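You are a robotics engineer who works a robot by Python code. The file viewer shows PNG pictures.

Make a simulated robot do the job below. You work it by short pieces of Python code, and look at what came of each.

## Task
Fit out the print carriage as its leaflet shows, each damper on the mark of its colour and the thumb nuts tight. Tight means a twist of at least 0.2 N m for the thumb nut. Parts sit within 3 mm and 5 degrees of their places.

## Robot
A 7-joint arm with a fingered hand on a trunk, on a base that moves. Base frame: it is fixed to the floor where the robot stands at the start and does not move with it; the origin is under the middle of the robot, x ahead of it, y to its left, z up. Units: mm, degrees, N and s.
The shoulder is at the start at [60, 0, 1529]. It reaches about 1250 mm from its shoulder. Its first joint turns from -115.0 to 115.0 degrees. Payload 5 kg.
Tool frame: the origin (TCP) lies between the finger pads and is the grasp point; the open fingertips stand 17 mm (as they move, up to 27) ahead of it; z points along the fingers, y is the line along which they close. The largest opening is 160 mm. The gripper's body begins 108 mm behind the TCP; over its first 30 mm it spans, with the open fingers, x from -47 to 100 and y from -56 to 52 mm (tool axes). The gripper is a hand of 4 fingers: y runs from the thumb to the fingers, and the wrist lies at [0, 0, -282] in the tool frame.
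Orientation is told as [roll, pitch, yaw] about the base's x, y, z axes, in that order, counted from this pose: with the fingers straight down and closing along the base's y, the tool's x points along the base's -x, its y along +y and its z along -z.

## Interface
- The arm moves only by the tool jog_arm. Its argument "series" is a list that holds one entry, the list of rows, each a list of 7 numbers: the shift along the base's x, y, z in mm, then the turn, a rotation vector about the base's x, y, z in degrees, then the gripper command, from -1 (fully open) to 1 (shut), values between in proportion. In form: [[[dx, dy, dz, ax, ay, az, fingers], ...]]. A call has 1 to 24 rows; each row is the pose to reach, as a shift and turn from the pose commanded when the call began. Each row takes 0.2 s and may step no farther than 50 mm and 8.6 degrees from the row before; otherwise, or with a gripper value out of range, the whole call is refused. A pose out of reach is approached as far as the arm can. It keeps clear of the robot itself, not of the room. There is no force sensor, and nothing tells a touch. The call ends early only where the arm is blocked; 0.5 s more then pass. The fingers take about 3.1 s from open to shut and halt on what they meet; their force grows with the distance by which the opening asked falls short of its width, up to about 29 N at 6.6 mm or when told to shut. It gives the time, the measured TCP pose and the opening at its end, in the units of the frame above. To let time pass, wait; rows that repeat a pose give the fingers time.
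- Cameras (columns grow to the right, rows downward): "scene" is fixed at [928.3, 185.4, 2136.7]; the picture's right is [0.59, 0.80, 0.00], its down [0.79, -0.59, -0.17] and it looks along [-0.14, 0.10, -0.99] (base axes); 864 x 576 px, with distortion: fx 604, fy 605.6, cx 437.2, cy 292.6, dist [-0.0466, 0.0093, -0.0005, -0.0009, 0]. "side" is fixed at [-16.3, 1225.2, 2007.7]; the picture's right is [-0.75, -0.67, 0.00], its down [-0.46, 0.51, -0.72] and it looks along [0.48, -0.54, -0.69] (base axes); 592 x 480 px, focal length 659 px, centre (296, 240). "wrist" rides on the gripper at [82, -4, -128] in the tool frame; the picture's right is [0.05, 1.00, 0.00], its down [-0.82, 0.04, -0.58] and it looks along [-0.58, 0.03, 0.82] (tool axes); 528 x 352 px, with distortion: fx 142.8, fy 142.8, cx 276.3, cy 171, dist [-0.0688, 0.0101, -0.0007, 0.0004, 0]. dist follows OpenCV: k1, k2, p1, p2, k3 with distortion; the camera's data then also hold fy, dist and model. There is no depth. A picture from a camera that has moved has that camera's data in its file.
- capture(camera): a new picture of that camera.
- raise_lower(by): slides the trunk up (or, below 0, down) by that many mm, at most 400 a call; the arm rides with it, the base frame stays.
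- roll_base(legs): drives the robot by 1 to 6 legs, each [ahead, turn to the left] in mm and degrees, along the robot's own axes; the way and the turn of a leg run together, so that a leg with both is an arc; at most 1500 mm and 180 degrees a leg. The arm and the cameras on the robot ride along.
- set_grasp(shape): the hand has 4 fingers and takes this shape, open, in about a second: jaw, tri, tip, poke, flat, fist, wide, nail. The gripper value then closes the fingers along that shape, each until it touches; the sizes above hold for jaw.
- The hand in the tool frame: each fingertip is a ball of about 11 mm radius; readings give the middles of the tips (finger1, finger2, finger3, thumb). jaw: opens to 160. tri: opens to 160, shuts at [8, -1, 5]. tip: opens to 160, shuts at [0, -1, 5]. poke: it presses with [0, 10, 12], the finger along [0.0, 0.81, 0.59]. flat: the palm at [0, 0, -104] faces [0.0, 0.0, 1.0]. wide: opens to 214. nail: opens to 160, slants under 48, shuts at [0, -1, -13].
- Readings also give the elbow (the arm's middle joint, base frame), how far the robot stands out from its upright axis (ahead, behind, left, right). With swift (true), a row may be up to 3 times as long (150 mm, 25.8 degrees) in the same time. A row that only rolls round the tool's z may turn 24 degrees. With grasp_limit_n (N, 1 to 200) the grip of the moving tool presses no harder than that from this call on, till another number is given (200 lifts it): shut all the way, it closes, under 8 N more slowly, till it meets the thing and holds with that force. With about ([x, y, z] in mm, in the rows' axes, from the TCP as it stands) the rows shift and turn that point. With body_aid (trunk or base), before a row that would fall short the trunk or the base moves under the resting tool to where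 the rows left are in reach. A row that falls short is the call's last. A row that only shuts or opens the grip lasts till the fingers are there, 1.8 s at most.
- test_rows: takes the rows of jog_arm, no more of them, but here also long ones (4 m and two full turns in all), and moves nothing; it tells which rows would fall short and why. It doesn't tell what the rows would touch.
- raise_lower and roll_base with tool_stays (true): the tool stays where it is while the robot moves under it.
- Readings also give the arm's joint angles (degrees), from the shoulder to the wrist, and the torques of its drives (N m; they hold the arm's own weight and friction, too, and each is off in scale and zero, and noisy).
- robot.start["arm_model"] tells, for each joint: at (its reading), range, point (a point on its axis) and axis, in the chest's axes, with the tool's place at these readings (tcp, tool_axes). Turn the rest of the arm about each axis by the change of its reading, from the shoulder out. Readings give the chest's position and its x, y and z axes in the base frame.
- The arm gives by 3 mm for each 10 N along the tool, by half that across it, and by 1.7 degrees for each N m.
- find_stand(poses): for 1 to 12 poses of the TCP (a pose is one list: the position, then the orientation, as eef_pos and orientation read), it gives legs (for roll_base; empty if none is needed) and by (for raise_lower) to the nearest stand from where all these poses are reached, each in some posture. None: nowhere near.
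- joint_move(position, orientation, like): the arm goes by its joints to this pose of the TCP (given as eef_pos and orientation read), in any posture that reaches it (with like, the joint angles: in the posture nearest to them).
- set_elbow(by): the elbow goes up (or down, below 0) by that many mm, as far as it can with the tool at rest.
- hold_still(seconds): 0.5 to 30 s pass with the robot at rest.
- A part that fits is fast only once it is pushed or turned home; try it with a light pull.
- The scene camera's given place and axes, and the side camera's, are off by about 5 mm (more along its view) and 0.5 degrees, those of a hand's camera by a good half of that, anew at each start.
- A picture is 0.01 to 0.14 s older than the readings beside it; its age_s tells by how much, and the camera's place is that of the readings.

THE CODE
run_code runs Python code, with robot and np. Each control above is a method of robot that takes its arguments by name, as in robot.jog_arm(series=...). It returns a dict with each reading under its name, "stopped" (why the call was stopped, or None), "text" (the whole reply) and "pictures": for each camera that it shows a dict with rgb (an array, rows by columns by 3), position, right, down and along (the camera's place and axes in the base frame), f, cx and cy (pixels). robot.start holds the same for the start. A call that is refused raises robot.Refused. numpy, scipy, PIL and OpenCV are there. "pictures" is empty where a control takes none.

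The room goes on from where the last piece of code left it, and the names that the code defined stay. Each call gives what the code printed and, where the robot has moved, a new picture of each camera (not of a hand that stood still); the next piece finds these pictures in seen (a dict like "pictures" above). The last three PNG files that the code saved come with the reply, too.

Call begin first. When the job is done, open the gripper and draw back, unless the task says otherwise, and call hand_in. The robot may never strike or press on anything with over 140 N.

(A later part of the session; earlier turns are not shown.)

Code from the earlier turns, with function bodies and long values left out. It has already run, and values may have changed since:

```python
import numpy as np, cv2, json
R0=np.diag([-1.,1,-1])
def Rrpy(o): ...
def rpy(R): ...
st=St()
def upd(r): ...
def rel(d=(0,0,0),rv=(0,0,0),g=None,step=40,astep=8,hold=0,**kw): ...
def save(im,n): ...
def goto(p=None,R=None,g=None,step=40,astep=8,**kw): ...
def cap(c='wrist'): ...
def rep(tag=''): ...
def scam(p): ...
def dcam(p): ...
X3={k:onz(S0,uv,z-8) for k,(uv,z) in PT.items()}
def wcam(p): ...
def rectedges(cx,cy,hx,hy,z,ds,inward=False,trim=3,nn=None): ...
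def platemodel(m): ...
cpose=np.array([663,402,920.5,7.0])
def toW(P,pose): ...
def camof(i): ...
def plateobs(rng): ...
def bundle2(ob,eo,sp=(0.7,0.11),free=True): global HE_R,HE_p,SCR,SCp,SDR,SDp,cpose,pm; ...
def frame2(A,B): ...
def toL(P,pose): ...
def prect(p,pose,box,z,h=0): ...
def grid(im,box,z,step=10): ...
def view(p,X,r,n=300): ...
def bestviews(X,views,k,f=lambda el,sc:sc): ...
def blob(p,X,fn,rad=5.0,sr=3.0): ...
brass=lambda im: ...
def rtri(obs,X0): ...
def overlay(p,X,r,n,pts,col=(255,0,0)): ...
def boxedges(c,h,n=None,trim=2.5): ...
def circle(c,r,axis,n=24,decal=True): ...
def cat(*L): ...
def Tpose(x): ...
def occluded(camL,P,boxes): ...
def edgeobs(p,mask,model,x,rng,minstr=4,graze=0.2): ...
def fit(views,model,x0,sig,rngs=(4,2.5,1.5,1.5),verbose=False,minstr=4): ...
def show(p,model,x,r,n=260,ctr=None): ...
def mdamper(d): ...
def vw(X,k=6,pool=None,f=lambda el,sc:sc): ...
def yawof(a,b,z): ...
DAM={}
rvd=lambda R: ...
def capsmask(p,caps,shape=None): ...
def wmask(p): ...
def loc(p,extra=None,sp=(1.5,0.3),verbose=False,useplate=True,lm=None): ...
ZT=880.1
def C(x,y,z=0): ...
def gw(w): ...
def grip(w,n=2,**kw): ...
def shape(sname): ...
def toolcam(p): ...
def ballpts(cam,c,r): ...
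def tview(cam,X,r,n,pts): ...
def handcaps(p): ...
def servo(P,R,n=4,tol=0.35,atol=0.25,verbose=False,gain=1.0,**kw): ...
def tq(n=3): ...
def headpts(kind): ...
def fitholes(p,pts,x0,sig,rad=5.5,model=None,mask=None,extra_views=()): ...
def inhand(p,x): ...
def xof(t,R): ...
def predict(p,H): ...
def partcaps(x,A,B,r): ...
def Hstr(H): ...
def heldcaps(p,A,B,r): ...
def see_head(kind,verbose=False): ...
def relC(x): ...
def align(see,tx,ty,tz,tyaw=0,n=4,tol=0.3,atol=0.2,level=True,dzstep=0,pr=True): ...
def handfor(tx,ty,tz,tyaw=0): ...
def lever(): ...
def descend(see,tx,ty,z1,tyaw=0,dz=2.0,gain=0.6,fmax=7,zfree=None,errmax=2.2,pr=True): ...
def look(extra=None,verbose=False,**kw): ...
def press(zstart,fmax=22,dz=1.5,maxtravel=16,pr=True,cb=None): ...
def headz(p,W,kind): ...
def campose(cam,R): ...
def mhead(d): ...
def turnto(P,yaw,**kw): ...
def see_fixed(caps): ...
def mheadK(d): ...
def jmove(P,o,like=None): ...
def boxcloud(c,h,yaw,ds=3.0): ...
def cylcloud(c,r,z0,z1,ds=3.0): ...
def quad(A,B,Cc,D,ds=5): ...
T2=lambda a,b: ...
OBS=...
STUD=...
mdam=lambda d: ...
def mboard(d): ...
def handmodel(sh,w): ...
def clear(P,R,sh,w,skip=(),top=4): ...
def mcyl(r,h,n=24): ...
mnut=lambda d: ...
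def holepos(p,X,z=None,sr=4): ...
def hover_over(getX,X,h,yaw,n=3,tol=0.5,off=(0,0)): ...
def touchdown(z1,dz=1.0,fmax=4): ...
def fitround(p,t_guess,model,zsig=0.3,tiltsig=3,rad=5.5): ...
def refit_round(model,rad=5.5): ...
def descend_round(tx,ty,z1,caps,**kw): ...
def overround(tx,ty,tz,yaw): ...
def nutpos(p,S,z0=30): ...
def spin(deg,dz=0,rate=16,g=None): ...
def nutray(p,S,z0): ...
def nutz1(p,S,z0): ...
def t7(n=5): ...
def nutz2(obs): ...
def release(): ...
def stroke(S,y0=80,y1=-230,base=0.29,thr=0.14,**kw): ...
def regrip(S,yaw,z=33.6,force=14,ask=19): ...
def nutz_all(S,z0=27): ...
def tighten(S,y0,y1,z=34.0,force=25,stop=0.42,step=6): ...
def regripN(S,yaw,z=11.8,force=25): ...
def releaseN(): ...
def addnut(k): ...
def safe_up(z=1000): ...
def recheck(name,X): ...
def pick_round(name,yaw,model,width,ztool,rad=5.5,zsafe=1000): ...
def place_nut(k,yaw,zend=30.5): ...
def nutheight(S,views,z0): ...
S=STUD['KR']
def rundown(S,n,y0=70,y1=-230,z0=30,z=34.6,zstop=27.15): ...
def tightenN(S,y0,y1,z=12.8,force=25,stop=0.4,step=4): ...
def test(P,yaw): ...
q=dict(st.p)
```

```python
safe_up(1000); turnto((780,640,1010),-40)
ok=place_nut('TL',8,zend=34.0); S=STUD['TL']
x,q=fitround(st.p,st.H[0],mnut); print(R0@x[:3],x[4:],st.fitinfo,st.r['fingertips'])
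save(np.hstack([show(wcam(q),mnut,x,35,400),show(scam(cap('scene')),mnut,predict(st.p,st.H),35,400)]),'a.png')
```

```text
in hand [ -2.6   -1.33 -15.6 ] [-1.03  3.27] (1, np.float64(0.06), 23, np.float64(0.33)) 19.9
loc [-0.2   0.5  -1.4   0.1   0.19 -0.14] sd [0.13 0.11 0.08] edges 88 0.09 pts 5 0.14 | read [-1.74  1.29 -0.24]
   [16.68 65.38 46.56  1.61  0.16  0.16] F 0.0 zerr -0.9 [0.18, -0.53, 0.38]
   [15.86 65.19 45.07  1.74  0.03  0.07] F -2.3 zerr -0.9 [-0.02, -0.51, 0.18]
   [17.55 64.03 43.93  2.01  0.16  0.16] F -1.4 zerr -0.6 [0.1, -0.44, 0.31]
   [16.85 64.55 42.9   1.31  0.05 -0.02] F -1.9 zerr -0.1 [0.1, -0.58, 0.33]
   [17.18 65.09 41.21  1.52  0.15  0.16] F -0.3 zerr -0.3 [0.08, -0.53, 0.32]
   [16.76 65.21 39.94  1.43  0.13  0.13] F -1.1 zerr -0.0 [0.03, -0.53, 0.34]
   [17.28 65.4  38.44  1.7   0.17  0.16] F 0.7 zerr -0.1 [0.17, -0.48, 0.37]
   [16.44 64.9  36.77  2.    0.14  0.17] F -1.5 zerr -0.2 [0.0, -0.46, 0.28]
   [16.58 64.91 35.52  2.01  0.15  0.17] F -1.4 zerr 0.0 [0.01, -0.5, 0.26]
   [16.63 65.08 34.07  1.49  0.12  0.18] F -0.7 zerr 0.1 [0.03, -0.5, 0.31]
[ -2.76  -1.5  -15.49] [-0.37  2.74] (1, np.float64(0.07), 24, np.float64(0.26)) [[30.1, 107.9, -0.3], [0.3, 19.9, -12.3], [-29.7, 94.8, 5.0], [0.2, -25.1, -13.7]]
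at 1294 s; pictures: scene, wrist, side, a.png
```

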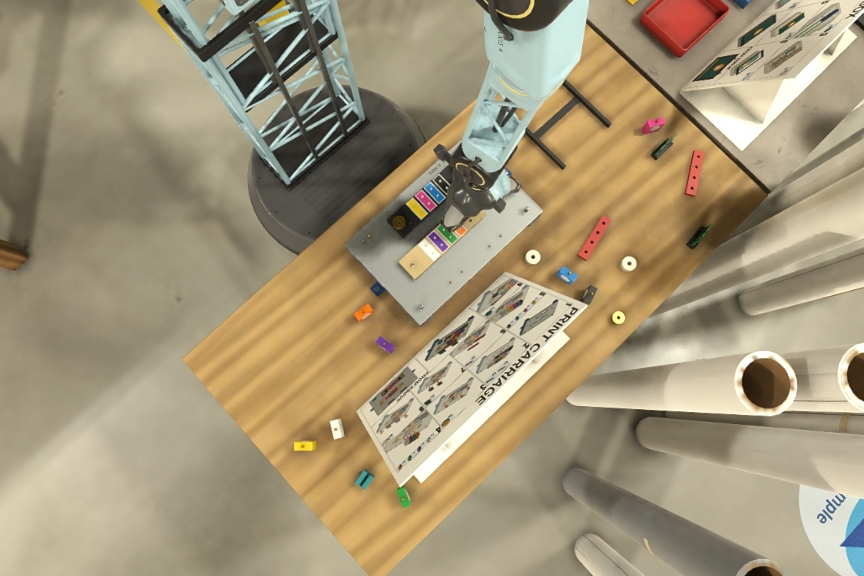

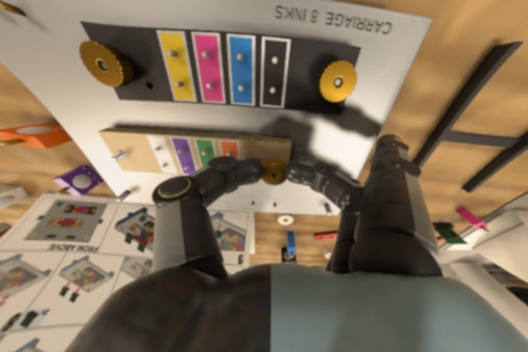

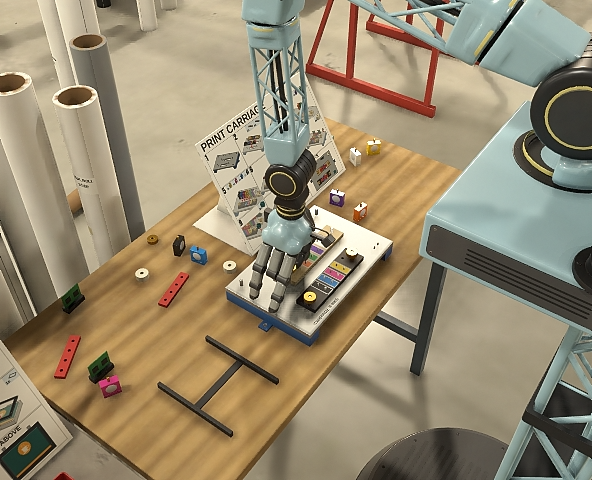

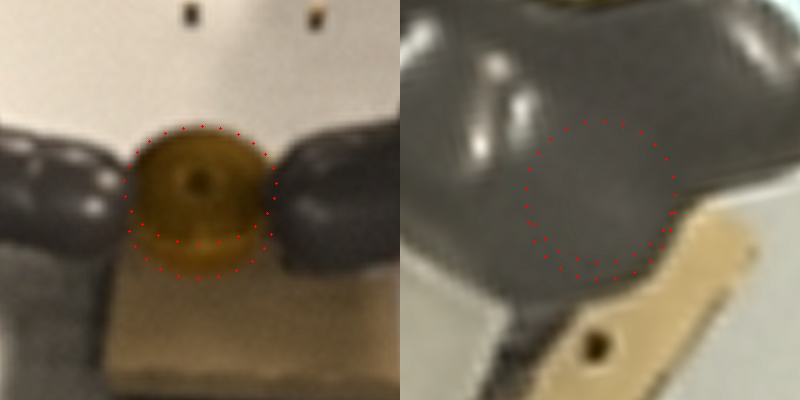

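```python
rel((0,0,-1.3)); st.yaw=rpy(st.cR)[2]
grip(38); rel((0,0,40),step=10); shape('jaw'); grip(40,3,grasp_limit_n=14)
p=look(); print(nutheight(S,[(wcam(p),wmask(p))],31.5))
z0=rundown(S,8,z0=31)
```

```text
[16.77 65.43 31.15]
stroke to -230 [0.04, -0.02, -0.03, 0.01, 0.03, 0.07, 0.08, 0.0] w 19.6 q7 59.5
   nut [16.66 65.31 30.24] [665.3, 478.6, 1716.3]
stroke to -230 [-0.05, 0.0, 0.05, 0.05, 0.01, 0.05, -0.07, 0.01] w 19.9 q7 58.6
   nut [16.72 65.24 29.48] [662.8, 471.6, 1716.9]
stroke to -230 [0.07, -0.06, -0.03, 0.02, 0.06, -0.0, 0.0, -0.07] w 19.8 q7 56.5
   nut [16.63 65.25 28.65] [666.6, 466.4, 1718.7]
stroke to -230 [0.06, -0.07, 0.06, -0.03, 0.01, 0.04, 0.02, 0.01] w 20.7 q7 54.5
   nut [16.59 65.33 27.8 ] [665.5, 463.5, 1716.4]
stroke to -230 [-0.08, 0.01, -0.04, 0.03, 0.05, -0.03, -0.18, 0.0] w 20.0 q7 53.4
   nut [16.7  65.31 27.11] [670.3, 458.5, 1715.5]
at 1427 s; pictures: scene, wrist, side
```

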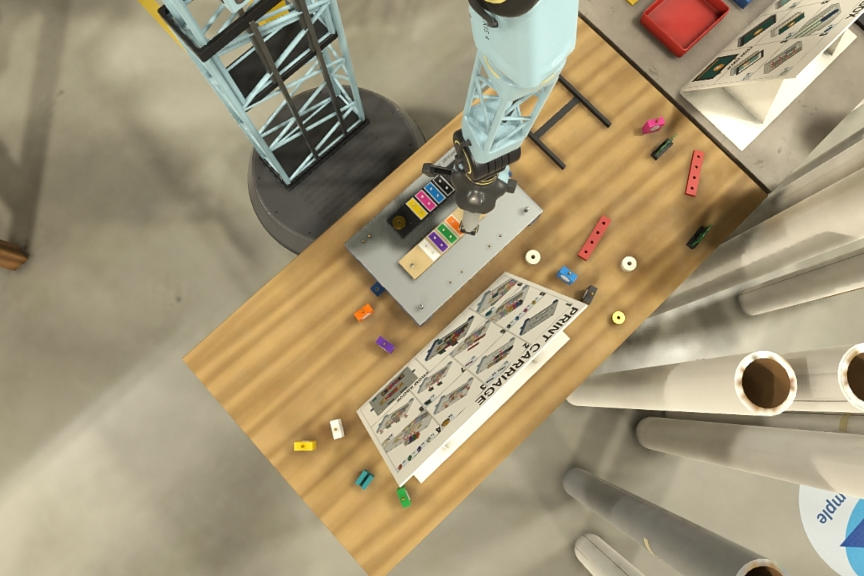

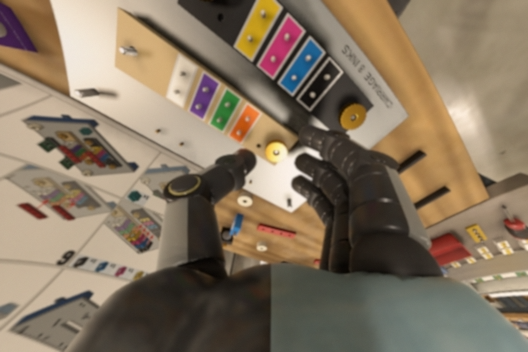

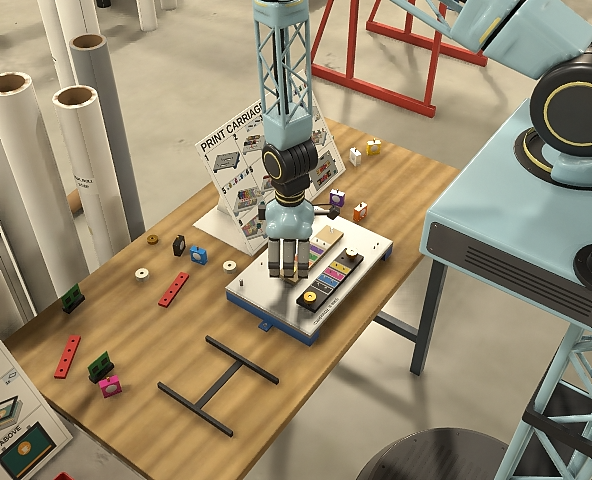

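```python
z0=rundown(S,1,z0=27.0,z=34.2)
def tightenT(S,y0,y1,tau=3.5,z=12.2,force=200,stop=0.42,step=4):
    c=np.array([0,-1.0,-13.]); R=Rrpy([tau,0,y0]); P=C(*S,z+13)-R@c
    goto(C(*S,48),st.yaw,step=15)
    if abs(y0-st.yaw)>0.5: spin(y0-st.yaw,rate=20)
    goto(P+[0,0,30],R); goto(P+[0,0,6],step=8)
    for i in range(2):
        p=look(); e=P+[0,0,2.5 if i==0 else 0]-p['vp']; e[:2]*=0.8; assert np.linalg.norm(e)<9; rel(e)
    b=t7(3); grip(0,3,grasp_limit_n=force); b2=t7(3); p=look(); tw0=p['y'][5]
    print('open %.2f shut %.2f'%(b[6]-.29,b2[6]-.29),'z %.1f'%(p['vp'][2]-cpose[2]),st.r['gripper_width'],st.r['fingertips']); tr=[]
    while st.yaw-step>=y1-0.01:
        rel((0,0,0),(0,0,-step),about=[float(a) for a in st.cR@c]); st.yaw-=step
        v=(st.r['joint torques'][6]+3*t7(3)[6])/4-0.29; p=look()
        tr.append((round(st.yaw),round(float(v),2),round(float(p['y'][5]-tw0),2),round(float(p['vp'][2]-cpose[2]),1)))
        if v>stop: break
    print('  tighten',tr,st.r['gripper_width']); releaseN(); goto(None,st.yaw); upd(robot.set_elbow(by=200)); return max(t[1] for t in tr)
goto(C(*S,70),st.yaw); shape('nail'); grip(38,3)
for yw in(-64,-88,-112): print(clear(C(*S,12.2),Rrpy([3.5,0,yw]),'nail',38,('studTL','headT')))
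for k in range(4):
    m=tightenT(S,-64,-112)
    if m>0.4: break
```

```text
stroke to -230 [-0.04, 0.03, -0.01, 0.0, 0.01, -0.04, 0.06, -0.04] w 18.9 q7 52.7
   nut [16.69 65.25 26.87] [669.9, 454.3, 1715.4]
[(0.9, 'headK'), (8.0, 'pinsK'), (10.8, 'plate'), (23.5, 'studPL')]
[(0.4, 'headK'), (5.7, 'pinsK'), (10.8, 'plate'), (14.0, 'studKL')]
[(2.0, 'headK'), (4.3, 'studKL'), (10.9, 'plate'), (23.9, 'bpins')]
open 0.05 shut 0.02 z 12.6 18.0 [[30.4, 96.6, 3.8], [0.1, 18.0, -11.8], [-30.8, 93.6, 3.7], [0.0, -23.1, -14.8]]
  tighten [(-68, 0.04, 0.13, 12.7), (-72, 0.12, 0.35, 12.4), (-76, 0.11, -0.07, 12.9), (-80, 0.07, 0.24, 12.9), (-84, 0.14, 0.3, 12.8), (-88, 0.15, -0.04, 12.9), (-92, 0.08, 0.26, 12.6), (-96, 0.16, 0.02, 12.5), (-100, 0.14, -0.08, 11.7), (-104, 0.2, 0.32, 11.6), (-108, 0.24, 0.29, 11.9), (-112, 0.25, 0.25, 11.9)] 17.1
open -0.00 shut 0.05 z 12.7 18.4 [[30.4, 94.4, 4.0], [-0.7, 18.2, -12.9], [-29.8, 94.0, 3.6], [0.2, -22.9, -15.4]]
  tighten [(-68, 0.22, 0.07, 12.4), (-72, 0.22, 0.21, 12.5), (-76, 0.23, 0.08, 12.7), (-80, 0.24, 0.15, 12.8), (-84, 0.17, 0.16, 12.7), (-88, 0.22, 0.03, 12.8), (-92, 0.31, 0.5, 12.4), (-96, 0.16, -0.08, 12.2), (-100, 0.31, 0.07, 11.5), (-104, 0.3, 0.3, 11.7), (-108, 0.35, 0.06, 11.7), (-112, 0.37, 0.21, 12.2)] 17.3
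open -0.06 shut 0.11 z 12.3 18.2 [[30.3, 93.4, 4.0], [0.1, 17.7, -12.4], [-30.0, 95.5, 4.4], [0.0, -24.4, -14.9]]
  tighten [(-68, 0.22, -0.06, 12.5), (-72, 0.19, -0.16, 12.2), (-76, 0.24, 0.33, 12.4), (-80, 0.39, 0.51, 12.8), (-84, 0.34, -0.05, 12.5), (-88, 0.38, 0.15, 12.5), (-92, 0.35, 0.23, 12.4), (-96, 0.42, 0.09, 12.4), (-100, 0.52, 0.23, 11.9)] 18.0
at 1570 s; pictures: scene, wrist, side
```

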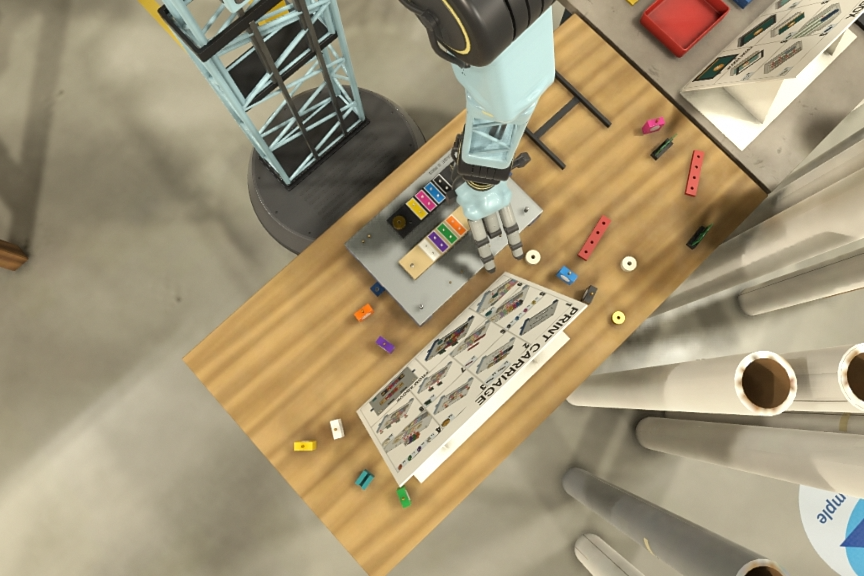

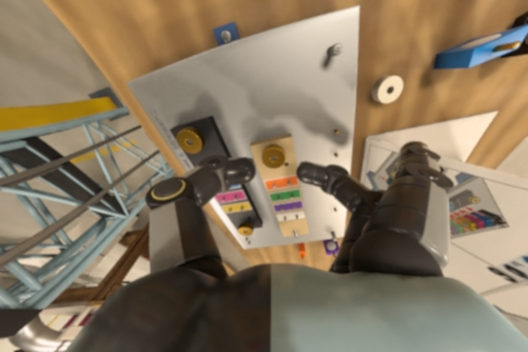

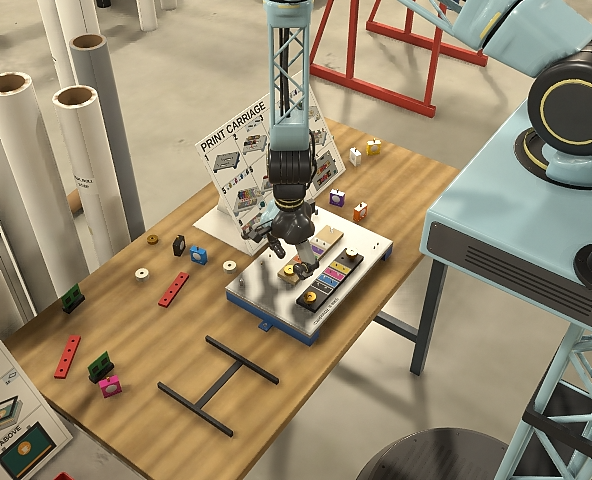

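```python
addnut('TL')
safe_up(990); turnto(C(*STUD['KL'],70),60); upd(robot.set_elbow(by=300)); turnto(C(*STUD['KL'],70),122); rep()
m=tightenN(STUD['KL'],122,84,z=11.8,force=200); rep(); releaseN()
```

```text
t 1578.7 cmd [588.17 502.7  988.73] [  0.   0. 122.] err [-0.17  0.9   1.87  0.03  0.14 -0.2 ] w 39.8 q [-28.2, 65.1, -15.4, 130.1, -45.5, -20.0, -140.2]
open 0.01 shut -0.13 z 10.8 20.0 [[29.5, 94.1, 4.2], [-1.0, 18.7, -12.8], [-29.7, 98.8, 3.2], [0.1, -23.9, -14.7]]
  tighten [(118, -0.07, 0.19, 10.5), (114, 0.05, 0.4, 10.7), (110, 0.12, 0.41, 10.5), (106, 0.15, 0.67, 10.6), (102, 0.21, 0.41, 11.6), (98, 0.31, 0.62, 11.8), (94, 0.39, 1.0, 11.2), (90, 0.45, 0.86, 11.1)] 18.8
 t 1602.6 cmd [587.61 502.02 929.69] [ 0.  0. 90.] err [-1.01  1.58  0.61 -0.1  -0.    0.7 ] w 18.8 q [-23.5, 71.5, -10.3, 125.5, -30.7, -19.3, -125.0]
at 1606 s; pictures: scene, wrist, side
```

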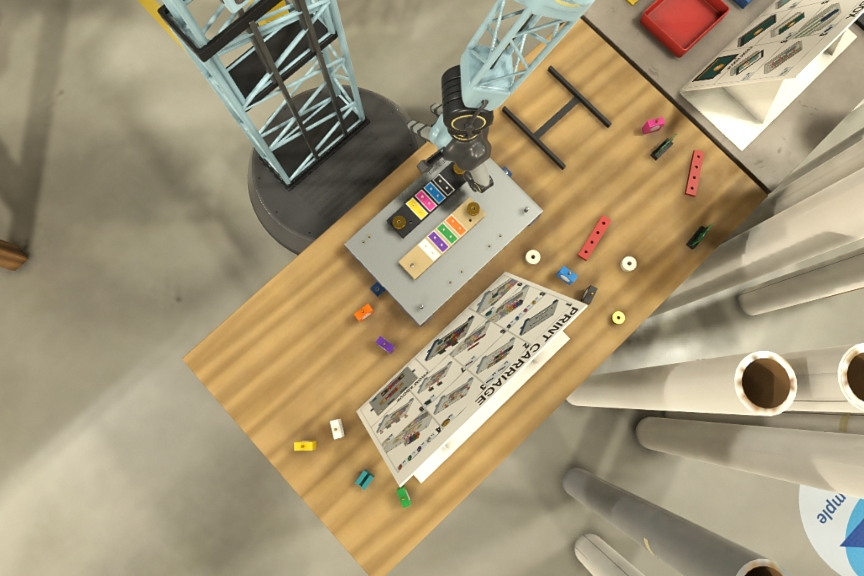

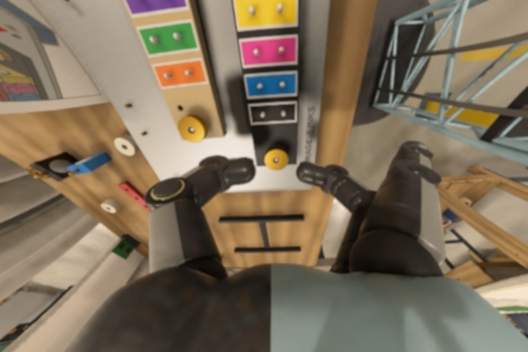

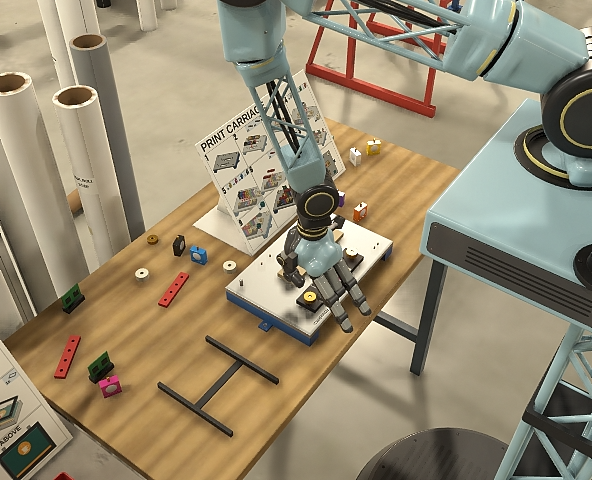

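```python
def pathclear(P,yaw,skip=(),w=None):
    P=np.array(P,float); n=int(max(np.linalg.norm(P-st.cp)/15,abs(yaw-st.yaw)/8))+1; w=st.r['gripper_width'] if w is None else w
    return min(clear(st.cp+(P-st.cp)*i/n,st.yaw+(yaw-st.yaw)*i/n,st.r['shape'],w,skip,1)[0] for i in range(1,n+1))
def fly(P,yaw,minc=12,skip=(),**kw):
    c=pathclear(P,yaw,skip); assert c[0]>=minc,('path too close',c,P); turnto(P,yaw,**kw); return c
safe_up(1000); print(fly((750,680,1010),-40),fly((950,700,1010),-150)); upd(robot.set_elbow(by=300)); print(fly((1030,640,1000),-150),pathclear((1027,585,1000),-150),st.r['elbow'])
pick_round('nutD',-150,mnut,26,-15.6); rep(); print(st.r['elbow'])
q=dict(st.p); q['vp']=np.zeros(3); q['vR']=R0; save(show(wcam(q),mnut,np.r_[R0@st.H[0],0,0,0],30,300),'a.png')
```

```text
(58.3, 'studKL') (88.5, 'black')
(43.5, 'tubes') (47.3, 'tubes') [681.2, 543.3, 1564.6]
recheck (array([ 0.  ,  0.09, -0.  ]), 226) [(29.7, 'pul2'), (39.6, 'leaflet'), (46.7, 'tubes'), (52.0, 'black')]
seen at [ 0.02 -0.44  0.  ]
hover [1027.58  584.57  893.79] left [-0.43 -0.01  0.18] sd [0.67 0.43 1.29]
hover [1027.58  584.57  893.79] left [-0.19 -0.32 -0.18] sd [0.73 0.47 1.24]
[(4.3, 4.0, 0.0), (3.3, 3.3, 1.0), (2.3, 2.1, 0.7), (1.3, 1.4, 1.6), (0.3, -0.1, 1.0), (-0.7, -0.6, 0.9), (-1.7, -1.7, 0.9), (-2.7, -2.3, 3.0), (-3.7, -3.2, 3.4), (-4.2, -3.5, 3.5)]
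before [  0.29  -1.81 -16.53] [ -0.39  -1.79 -15.6 ]
in hand [ -1.88  -0.94 -15.6 ] [-1.5   1.89] (1, np.float64(0.9), 23, np.float64(0.23)) 21.1
 t 1634.4 cmd [1028.82  582.88  930.89] [   0.    0. -150.] err [-1.32  2.12  1.61  0.02  0.36  0.1 ] w 21.1 q [-9.9, 87.6, -4.7, 49.4, 7.1, 43.4, 70.7]
[686.3, 511.5, 1520.1]
at 1634 s; pictures: scene, wrist, side, a.png
```

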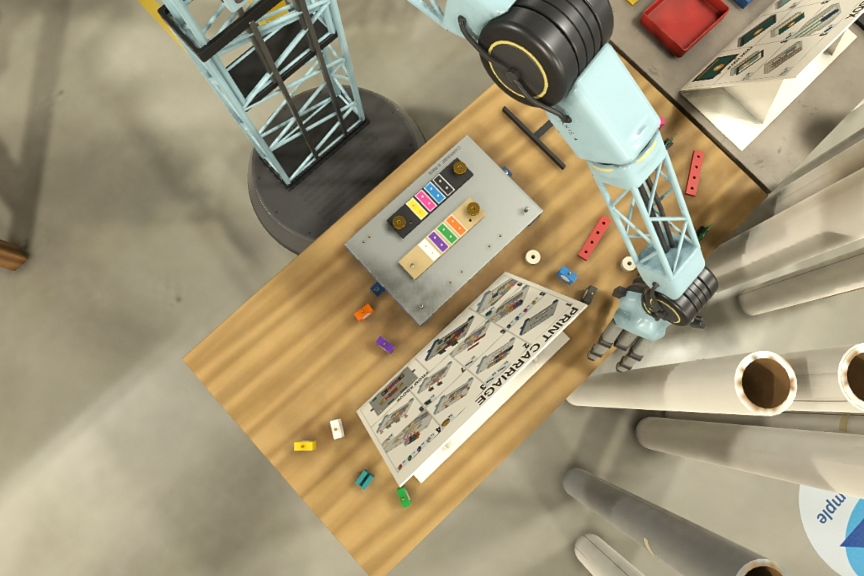

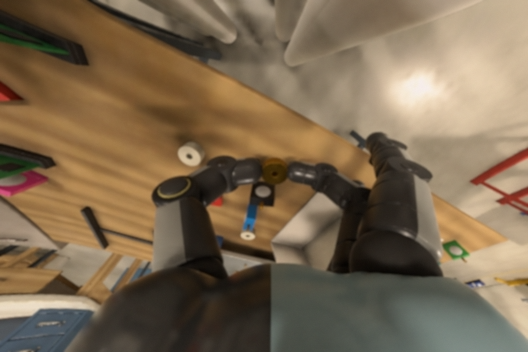

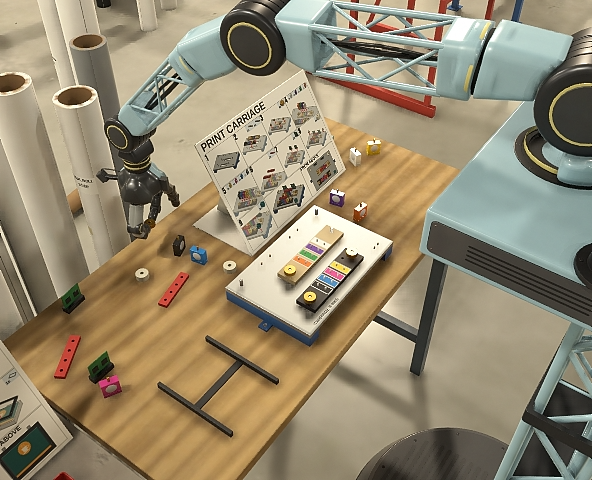

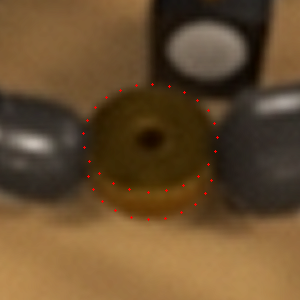

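```python
safe_up(1000); print(fly((1020,690,1005),-150),fly((740,660,1020),-150),fly(C(*STUD['TR'],100),-172))
S=STUD['TR']; print(clear(C(*S,15),-172,'nail',24,('studTR','headT')))
ok=place_nut('TR',-172,zend=32.5)
x,q=fitround(st.p,st.H[0],mnut); print(R0@x[:3],x[4:],st.fitinfo,st.r['fingertips'])
save(show(wcam(q),mnut,x,35,300),'a.png')
```

```text
(41.7, 'tubes') (56.8, 'tubes') (65.9, 'leaflet')
[(1.3, 'pinsT'), (15.6, 'plate'), (20.5, 'orange'), (31.1, 'purple')]
in hand [ -0.47  -0.92 -15.6 ] [-0.69 -1.97] (1, np.float64(0.02), 24, np.float64(0.37)) 20.7
loc [-0.41  2.28  1.1  -0.19  0.1  -0.09] sd [0.06 0.07 0.1 ] edges 94 0.09 pts 6 0.09 | read [-0.84  0.83  1.16]
   [  16.34 -104.11   48.84 -178.5     0.15   -0.06] F 0.0 zerr 1.3 [0.06, -0.62, 0.23]
   [  16.56 -105.44   47.42 -178.49    0.16   -0.19] F -0.4 zerr 1.4 [0.08, -0.67, 0.35]
   [  17.36 -105.81   46.18 -178.49    0.18   -0.1 ] F -2.3 zerr 1.7 [-0.09, -0.52, 0.25]
   [  16.66 -105.3    43.91 -178.51    0.2    -0.08] F -2.8 zerr 0.9 [0.1, -0.59, 0.37]
   [  16.63 -105.08   42.67 -178.51    0.2    -0.08] F -0.7 zerr 1.2 [0.12, -0.6, 0.28]
   [  16.79 -105.07   41.04 -177.99    0.19   -0.09] F -1.8 zerr 1.0 [-0.04, -0.61, 0.22]
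   [  17.02 -105.15   39.64 -178.49    0.19   -0.1 ] F -2.1 zerr 1.1 [0.04, -0.66, 0.21]
   [  16.66 -104.53   37.42 -178.46    0.19   -0.03] F -1.0 zerr 0.4 [0.07, -0.49, 0.37]
   [  16.72 -104.62   36.   -178.45    0.15    0.  ] F -1.9 zerr 0.5 [0.07, -0.53, 0.31]
   [  16.48 -105.05   34.82 -178.44    0.16    0.  ] F 1.0 zerr 0.8 [0.14, -0.39, 0.29]
   [  16.93 -104.85   33.23 -178.45    0.18   -0.03] F -0.6 zerr 0.7 [0.13, -0.42, 0.24]
   [  17.32 -104.74   31.89 -178.45    0.19   -0.06] F -0.2 zerr 0.1 [0.06, 0.14, 0.23]
[  0.06  -1.14 -15.6 ] [-0.48 -2.36] (1, np.float64(0.0), 23, np.float64(0.25)) [[30.7, 97.3, 3.0], [-0.1, 20.0, -11.9], [-30.3, 98.3, 3.1], [0.3, -25.0, -14.8]]
at 1650 s; pictures: scene, wrist, side, a.png
```

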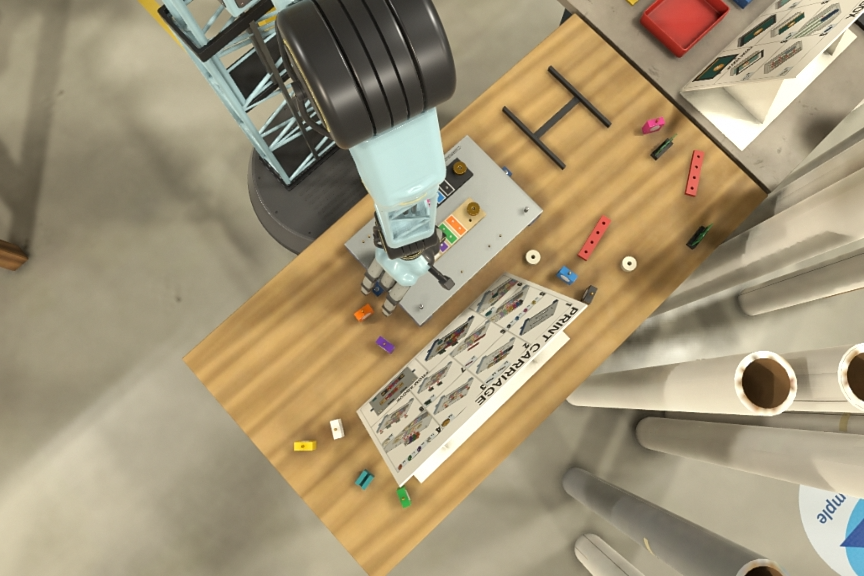

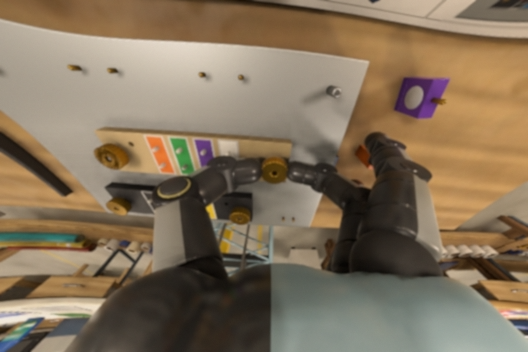

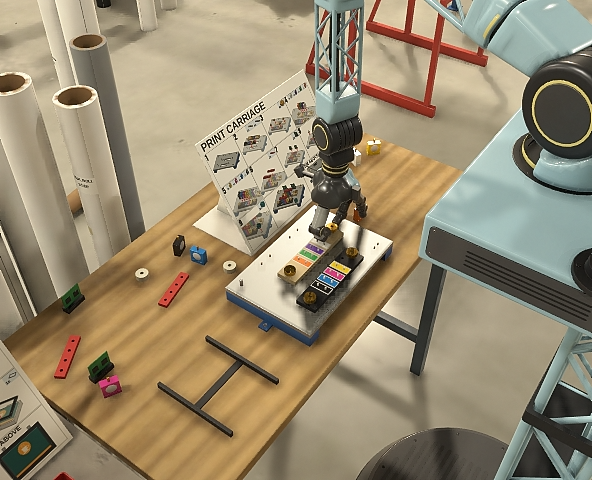

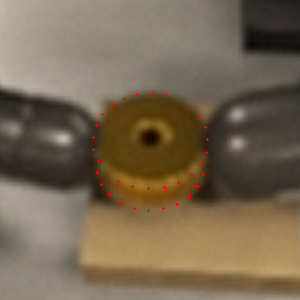

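```python
st.yaw=rpy(st.cR)[2]; grip(38); rel((0,0,45),step=10); shape('jaw'); grip(40,3,grasp_limit_n=14)
print(min(clear(C(*S,33.5),yw,'jaw',40,('studTR','headT'))[0] for yw in range(-230,71,10)))
z0=rundown(S,7,y0=60,y1=-240,z0=31,zstop=27.0)
for yw in range(-240,100,20): print(yw,clear(C(*S,12.2),Rrpy([3.5,0,yw]),'nail',38,('studTR','headT'),2))
```

```text
(-0.3, 'pinsT')
stroke to -240 [0.0, 0.02, 0.03, -0.06, -0.06, -0.08, -0.02, 0.05] w 20.3 q7 94.0
   nut [  16.51 -104.56   30.22] [678.8, 449.5, 1692.9]
stroke to -240 [-0.06, 0.01, -0.06, -0.01, 0.05, 0.05, 0.0, 0.08] w 20.6 q7 75.9
   nut [  16.44 -104.64   29.36] [675.2, 376.6, 1709.9]
stroke to -240 [0.01, -0.06, 0.01, 0.06, 0.06, -0.02, -0.03, 0.06] w 20.4 q7 58.4
   nut [  16.51 -104.59   28.73] [674.0, 330.5, 1714.5]
stroke to -240 [-0.01, 0.01, 0.06, 0.05, -0.04, 0.07, -0.03, 0.01] w 19.6 q7 58.0
   nut [  16.48 -104.72   27.57] [673.0, 326.5, 1716.3]
stroke to -240 [0.06, 0.0, -0.06, -0.02, -0.02, 0.03, 0.06, 0.05] w 19.4 q7 55.5
   nut [  16.47 -104.66   26.91] [674.4, 324.6, 1715.6]
-240 [(10.8, 'plate'), (17.7, 'bpins')]
-220 [(10.8, 'plate'), (14.0, 'pinsT')]
-200 [(-0.7, 'pinsT'), (10.8, 'plate')]
-180 [(-6.3, 'pinsT'), (10.9, 'plate')]
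-160 [(-7.5, 'pinsT'), (10.8, 'plate')]
-140 [(4.5, 'pinsT'), (10.8, 'plate')]
-120 [(4.2, 'headK'), (6.5, 'studKR')]
-100 [(3.0, 'headK'), (6.3, 'studKR')]
-80 [(10.8, 'plate'), (17.0, 'headK')]
-60 [(10.8, 'plate'), (24.3, 'bpins')]
-40 [(10.8, 'plate'), (17.9, 'pinsT')]
-20 [(5.0, 'pinsT'), (10.8, 'plate')]
0 [(0.9, 'pinsT'), (10.8, 'plate')]
20 [(0.1, 'pinsT'), (7.6, 'pinsK')]
40 [(1.9, 'pinsK'), (9.3, 'headK')]
60 [(7.0, 'pinsK'), (9.2, 'studKR')]
80 [(9.4, 'headK'), (9.4, 'studKR')]
at 1782 s; pictures: scene, wrist, side
```

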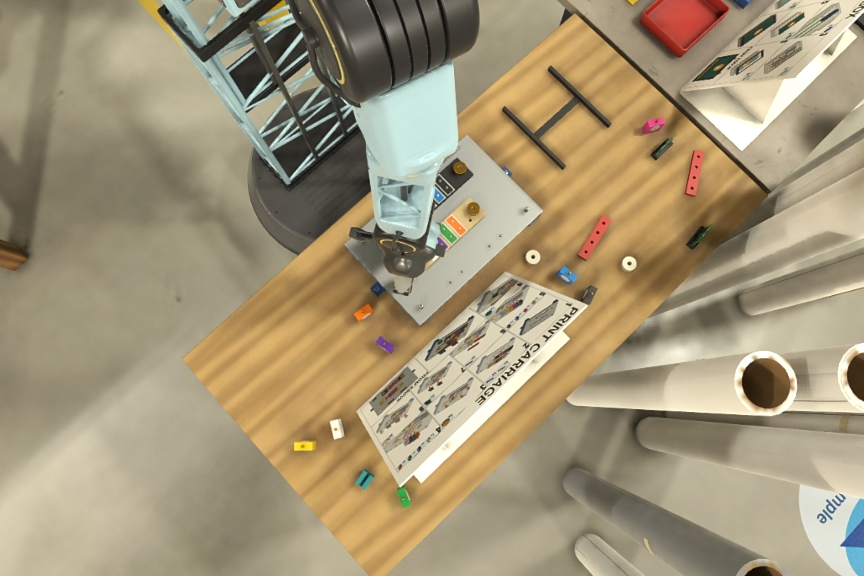

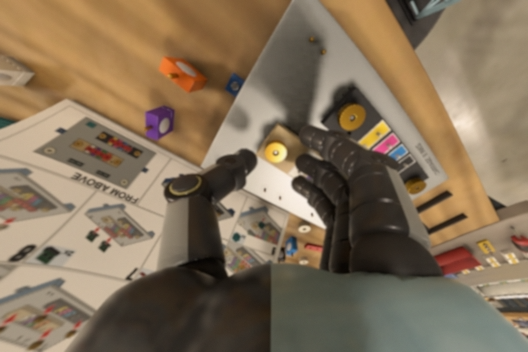

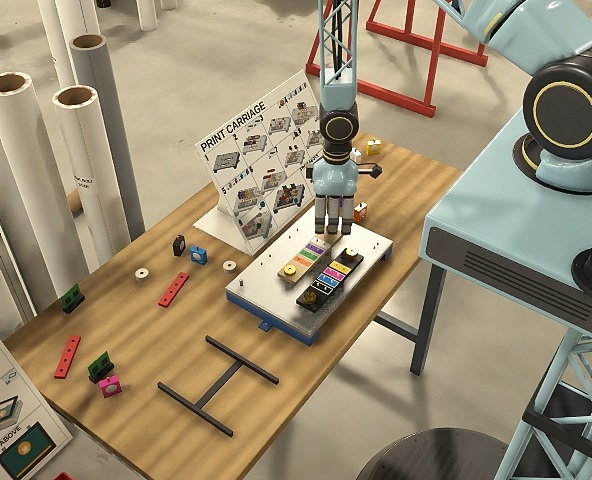

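```python
z0=rundown(S,1,y0=60,y1=-240,z0=26.9,z=34.2)
goto(C(*S,75),st.yaw); turnto(C(*S,75),-210); shape('nail'); grip(38,3)
for k in range(6):
    m=tightenT(S,-210,-242,tau=4.2,z=12.4)
    if m>0.42: break
```

```text
stroke to -240 [0.06, 0.07, 0.05, 0.04, 0.07, -0.01, -0.06, 0.06] w 19.1 q7 55.3
   nut [  16.53 -104.57   27.06] [671.1, 325.7, 1715.1]
open 0.09 shut -0.02 z 11.6 18.2 [[30.3, 105.3, 1.1], [0.4, 16.9, -12.6], [-30.3, 100.3, 2.8], [-0.6, -23.9, -14.6]]
  tighten [(-214, 0.2, 0.31, 11.9), (-218, 0.03, 0.47, 12.0), (-222, 0.21, 0.47, 11.7), (-226, 0.26, 0.54, 12.0), (-230, 0.16, 0.36, 12.1), (-234, 0.09, 0.26, 12.2), (-238, 0.13, 0.09, 12.9), (-242, 0.19, 0.28, 12.4)] 17.7
open 0.04 shut 0.10 z 12.2 19.8 [[29.9, 97.2, 3.9], [-0.1, 18.8, -11.8], [-29.9, 95.5, 4.9], [-0.8, -24.1, -15.4]]
  tighten [(-214, 0.13, 0.06, 12.3), (-218, 0.12, 0.04, 12.0), (-222, 0.2, 0.2, 12.0), (-226, 0.17, 0.05, 12.3), (-230, 0.11, 0.2, 12.6), (-234, 0.14, 0.09, 12.3), (-238, 0.1, -0.28, 12.7), (-242, 0.09, 0.02, 12.7)] 18.1
open -0.02 shut 0.12 z 12.3 19.3 [[30.4, 95.8, 4.3], [0.5, 19.5, -13.4], [-29.8, 98.1, 3.4], [1.0, -23.4, -14.6]]
  tighten [(-214, 0.17, 0.16, 12.5), (-218, 0.22, 0.1, 12.2), (-222, 0.23, 0.16, 12.1), (-226, 0.24, -0.09, 12.4), (-230, 0.3, 0.25, 12.6), (-234, 0.33, 0.18, 12.8), (-238, 0.32, 0.24, 13.1), (-242, 0.33, 0.29, 12.8)] 18.9
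open 0.03 shut -0.10 z 11.8 19.6 [[30.4, 94.8, 3.8], [0.0, 19.2, -11.9], [-30.0, 95.2, 3.6], [0.3, -23.5, -14.4]]
  tighten [(-214, -0.06, 0.44, 12.0), (-218, 0.03, 0.56, 11.7), (-222, 0.08, 0.8, 12.0), (-226, 0.17, 0.48, 12.1), (-230, 0.21, 0.88, 11.8), (-234, 0.33, 0.89, 12.1), (-238, 0.32, 0.89, 12.2), (-242, 0.38, 1.17, 12.6)] 18.7
open -0.01 shut 0.01 z 12.3 20.0 [[29.7, 93.6, 3.8], [0.0, 18.7, -12.4], [-30.1, 93.8, 5.4], [0.4, -24.4, -15.1]]
  tighten [(-214, -0.01, 0.01, 12.1), (-218, 0.0, 0.14, 11.9), (-222, 0.02, 0.23, 11.7), (-226, 0.29, 0.69, 12.0), (-230, 0.17, 0.45, 11.7), (-234, 0.31, 0.34, 11.8), (-238, 0.29, 0.31, 12.4), (-242, 0.36, 0.69, 11.7)] 18.7
open 0.01 shut 0.02 z 12.6 20.1 [[29.9, 93.7, 5.2], [0.1, 20.0, -12.2], [-29.8, 93.9, 4.8], [0.1, -25.2, -15.5]]
  tighten [(-214, 0.02, -0.02, 12.0), (-218, 0.05, 0.12, 11.9), (-222, 0.09, 0.29, 11.9), (-226, 0.03, 0.14, 12.1), (-230, 0.17, 0.4, 12.2), (-234, 0.23, 0.53, 11.9), (-238, 0.29, 0.44, 12.6), (-242, 0.36, 0.64, 12.2)] 18.2
at 2010 s; pictures: scene, wrist, side
```

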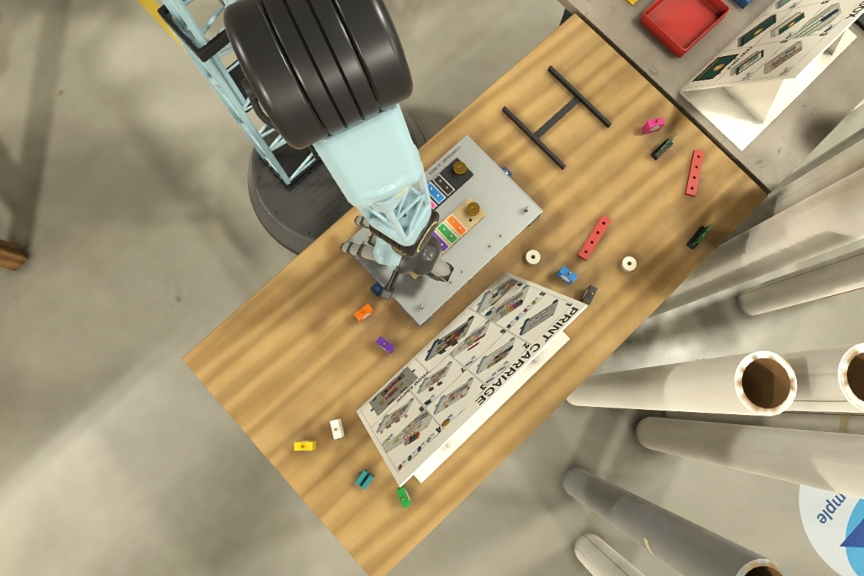

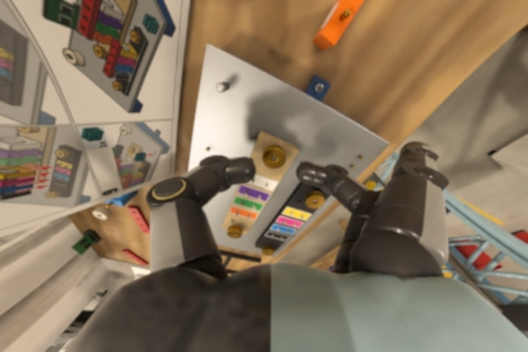

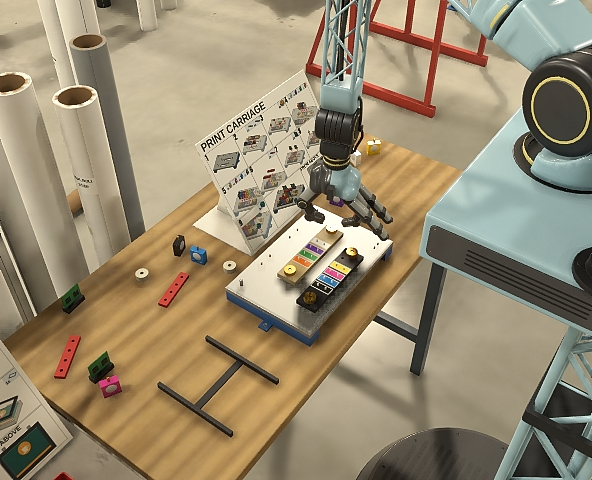

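```python
m=tightenT(S,-222,-250,tau=4.2,z=12.2,stop=0.45); addnut('TR')
safe_up(1010); turnto(C(-60,-40,110),-90); upd(robot.set_elbow(by=300)); shape('tip'); grip(52,3,grasp_limit_n=12)
turnto((560,560,1080),-60)
S2=scam(cap('scene')); D2=dcam(cap('side'))
for k in DAM:
    x=fit([(S2,None),(D2,None)] if k!='green' else [(S2,None)],mdam,DAM[k],[3,3,0,5,0,0],rngs=(2,1.5)); print(k,x[:4],x[:4]-DAM[k][:4],st.fitinfo)
for k,x in DAM.items():
    print(k,[(round(yw),clear(x[:3]+[0,0,33],yw,'tip',50,(k,),2)) for yw in np.arange(x[3]-90-360,130,180) if yw>-330])
```

```text
open 0.04 shut -0.16 z 12.1 19.2 [[30.5, 95.5, 4.1], [0.0, 18.7, -13.4], [-30.2, 95.2, 5.4], [0.5, -23.2, -15.3]]
  tighten [(-226, 0.04, 0.36, 12.1), (-230, 0.11, 0.45, 12.8), (-234, 0.27, 0.53, 12.5), (-238, 0.25, 0.34, 13.0), (-242, 0.3, 0.64, 12.7), (-246, 0.35, 0.63, 13.1), (-250, 0.37, 0.56, 13.3)] 18.3
blue [894.58 551.69 880.1   15.91] [-0.02  0.18  0.    0.36] [(58, 0.11), (83, 0.14)]
black [954.12 561.12 880.1  -63.31] [-0.29  0.07  0.    0.99] [(20, 0.13), (81, 0.28)]
pink [748.8  914.38 880.1   69.3 ] [ 0.06 -0.18  0.    0.29] [(78, 0.22), (60, 0.11)]
orange [707.39 169.33 880.1   90.5 ] [ 0.28 -0.2   0.    0.02] [(16, 0.18), (76, 0.17)]
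purple [786.45 166.11 880.1   17.37] [0.05 0.21 0.   0.65] [(12, 0.14), (79, 0.13)]
white [863.5   -8.25 880.1  -21.48] [ 0.33  0.47  0.   -2.07] [(16, 0.24), (80, 0.22)]
yellow [852.63 -78.43 880.1   53.62] [ 0.02 -0.31  0.   -0.68] [(12, 0.05), (77, 0.3)]
green [1046.75   21.12  880.1   -13.62] [-0.05  0.04  0.    0.11] [(12, 0.08)]
blue [(-254, [(-7.6, 'leaflet'), (-7.4, 'black')]), (-74, [(-11.1, 'black'), (18.4, 'pul1')]), (106, [(-7.6, 'leaflet'), (-7.4, 'black')])]
black [(-154, [(6.1, 'leaflet'), (28.9, 'blue')]), (26, [(6.1, 'leaflet'), (23.6, 'pul2')])]
pink [(-201, [(22.9, 'b1'), (32.9, 'rack')]), (-21, [(-1.0, 'leaflet2'), (25.2, 'b1')])]
orange [(-180, [(3.2, 'plate'), (40.6, 'studTR')]), (0, [(-10.8, 'headT'), (-4.5, 'studTR')])]
purple [(-253, [(5.3, 'orange'), (16.6, 'leaflet')]), (-73, [(-12.7, 'leaflet'), (11.3, 'orange')]), (107, [(5.3, 'orange'), (16.6, 'leaflet')])]
white [(-289, [(36.5, 'teal'), (41.1, 'leaflet')]), (-109, [(9.7, 'teal'), (31.7, 'leaflet')]), (71, [(36.5, 'teal'), (41.1, 'leaflet')])]
yellow [(-216, [(4.4, 'white'), (51.7, 'leaflet')]), (-36, [(-2.3, 'leaflet'), (0.9, 'white')])]
green [(-284, [(-12.4, 'leaflet'), (28.3, 'teal')]), (-104, [(-12.4, 'leaflet'), (27.7, 'teal')]), (76, [(-12.4, 'leaflet'), (28.3, 'teal')])]
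at 2050 s; pictures: scene, wrist, side
```

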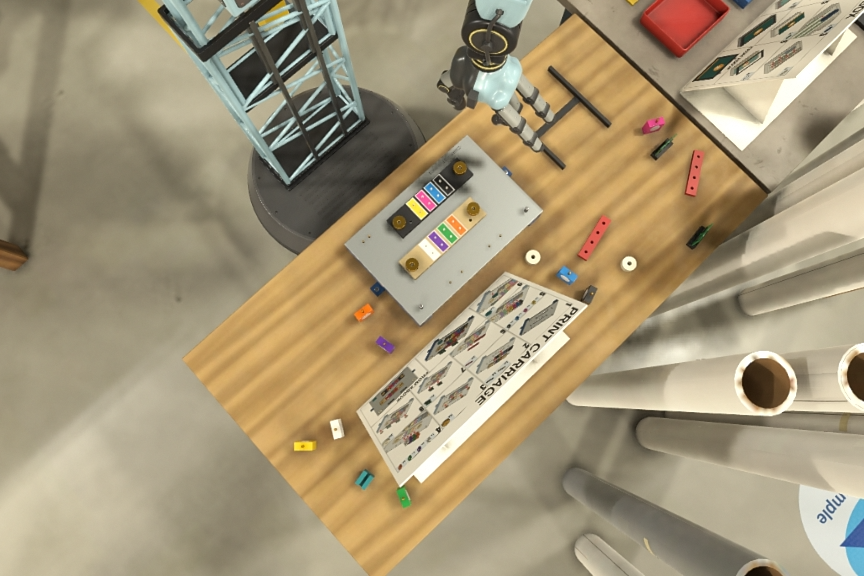

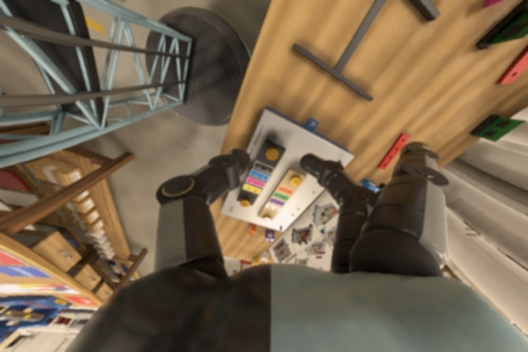

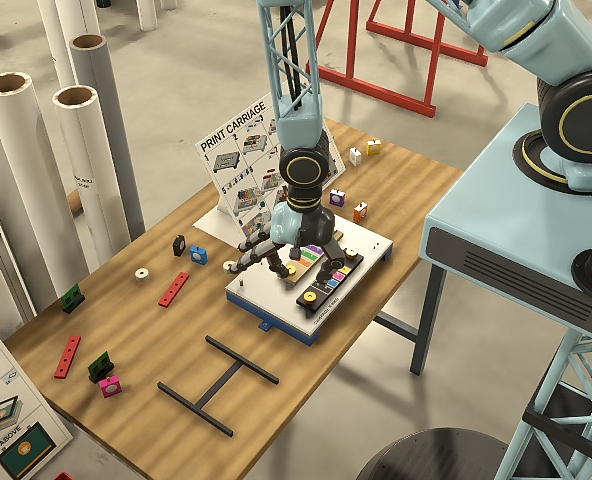

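```python
def getdam(model,k,store):
    def f(p,X):
        x=fit([(wcam(p),wmask(p))],model,store[k],[3,3,0,4,0,0],rngs=(3,2,1.5)); store[k]=x; return x[:3]
    return f
def toolview(p):
    q=dict(p); q['vp']=np.zeros(3); q['vR']=R0; return q
def fit_inhand(p,model,sig=(1.5,1.5,0.4,3,2,2),rngs=(2.5,1.5,1.5),pr=True):
    q=toolview(p); x=fit([(wcam(q),wmask(q))],model,predict(q,st.H),sig,rngs=rngs); H=inhand(q,x)
    if pr: print('in hand',Hstr(H),st.fitinfo,'sd',st.fitsd[:6],'w',p['r']['gripper_width'])
    return H
def showheld(p,model,r=35,n=350): q=toolview(p); return show(wcam(q),model,predict(q,st.H),r,n)
def pick_damper(k,yaw,w=47,h=34,zsafe=1000,force=14):
    x=DAM[k]; grip(w,2,grasp_limit_n=6); print('clear',clear(x[:3]+[0,0,h],yaw,'tip',w,(k,),3))
    fly(np.r_[x[:2],max(zsafe,st.cp[2])],yaw); upd(robot.set_elbow(by=200)); goto(x[:3]+[0,0,85],step=25)
    p=look(); x1=fit([(wcam(p),wmask(p))],mdam,x,[3,3,0,4,0,0],rngs=(3,2,1.5)); print('seen',x1[:4]-x[:4],st.fitinfo); assert st.fitinfo[0][0]>25 and st.fitinfo[0][1]<0.45 and np.linalg.norm(x1[:2]-x[:2])<3.5
    DAM[k]=x1; yaw=yaw+((x1[3]-90-yaw+90)%180-90); goto(x1[:3]+[0,0,62],yaw,step=12); st.yaw=yaw
    hover_over(getdam(mdam,k,DAM),None,ZT+58,yaw,n=2,tol=0.6); rel((0,0,h+3-58),step=8)
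    hover_over(getdam(mdam,k,DAM),None,ZT+h,yaw,n=2,tol=0.5); st.H=inhand(st.p,DAM[k]); print('before',Hstr(st.H)); ims=[showheld(st.p,mdam)]
    grip(0,3,grasp_limit_n=6); grip(0,1,grasp_limit_n=force); p=look(); st.H=fit_inhand(p,mdam,(1.5,1.5,0.2,3,0.5,0.5)); ims.append(showheld(p,mdam))
    rel((0,0,30),step=8); rel((0,0,50),step=20); OBS.pop(k); p=look(); st.H=fit_inhand(p,mdam); ims.append(showheld(p,mdam)); print(p['r']['fingertips'])
    save(np.hstack(ims),'a.png')
fly(C(-30,0,110),-120); fly((707,170,1010),-179.5)
pick_damper('orange',-179.5)
```

```text
clear [(5.0, 'plate'), (41.7, 'studTR'), (46.0, 'headT')]
seen [ 0.31 -0.8   0.   -0.4 ] [(72, 0.15)]
hover [707.61 168.41 880.1 ] left [ 0.39  0.38 -0.29] sd [0.23 0.56 0.94]
hover [708.25 169.2  880.1 ] left [-0.4  -0.29 -0.54] sd [0.17 0.44 0.52]
before [ -0.64   0.24  34.53 -89.85   0.4   -0.07]
in hand [ -0.89   0.04  34.53 -89.69   0.28  -0.14] [(55, 0.14)] sd [0.26 0.29 0.2  1.07 0.42 0.48] w 31.7
in hand [ -1.04  -0.09  34.61 -89.96   0.71  -0.53] [(55, 0.22)] sd [0.34 0.47 0.39 1.11 0.71 1.18] w 31.9
[[30.8, 99.0, 3.1], [-0.4, 26.7, 5.1], [-30.0, 95.6, 4.8], [0.7, -28.3, 3.8]]
at 2066 s; pictures: scene, wrist, side, a.png
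```

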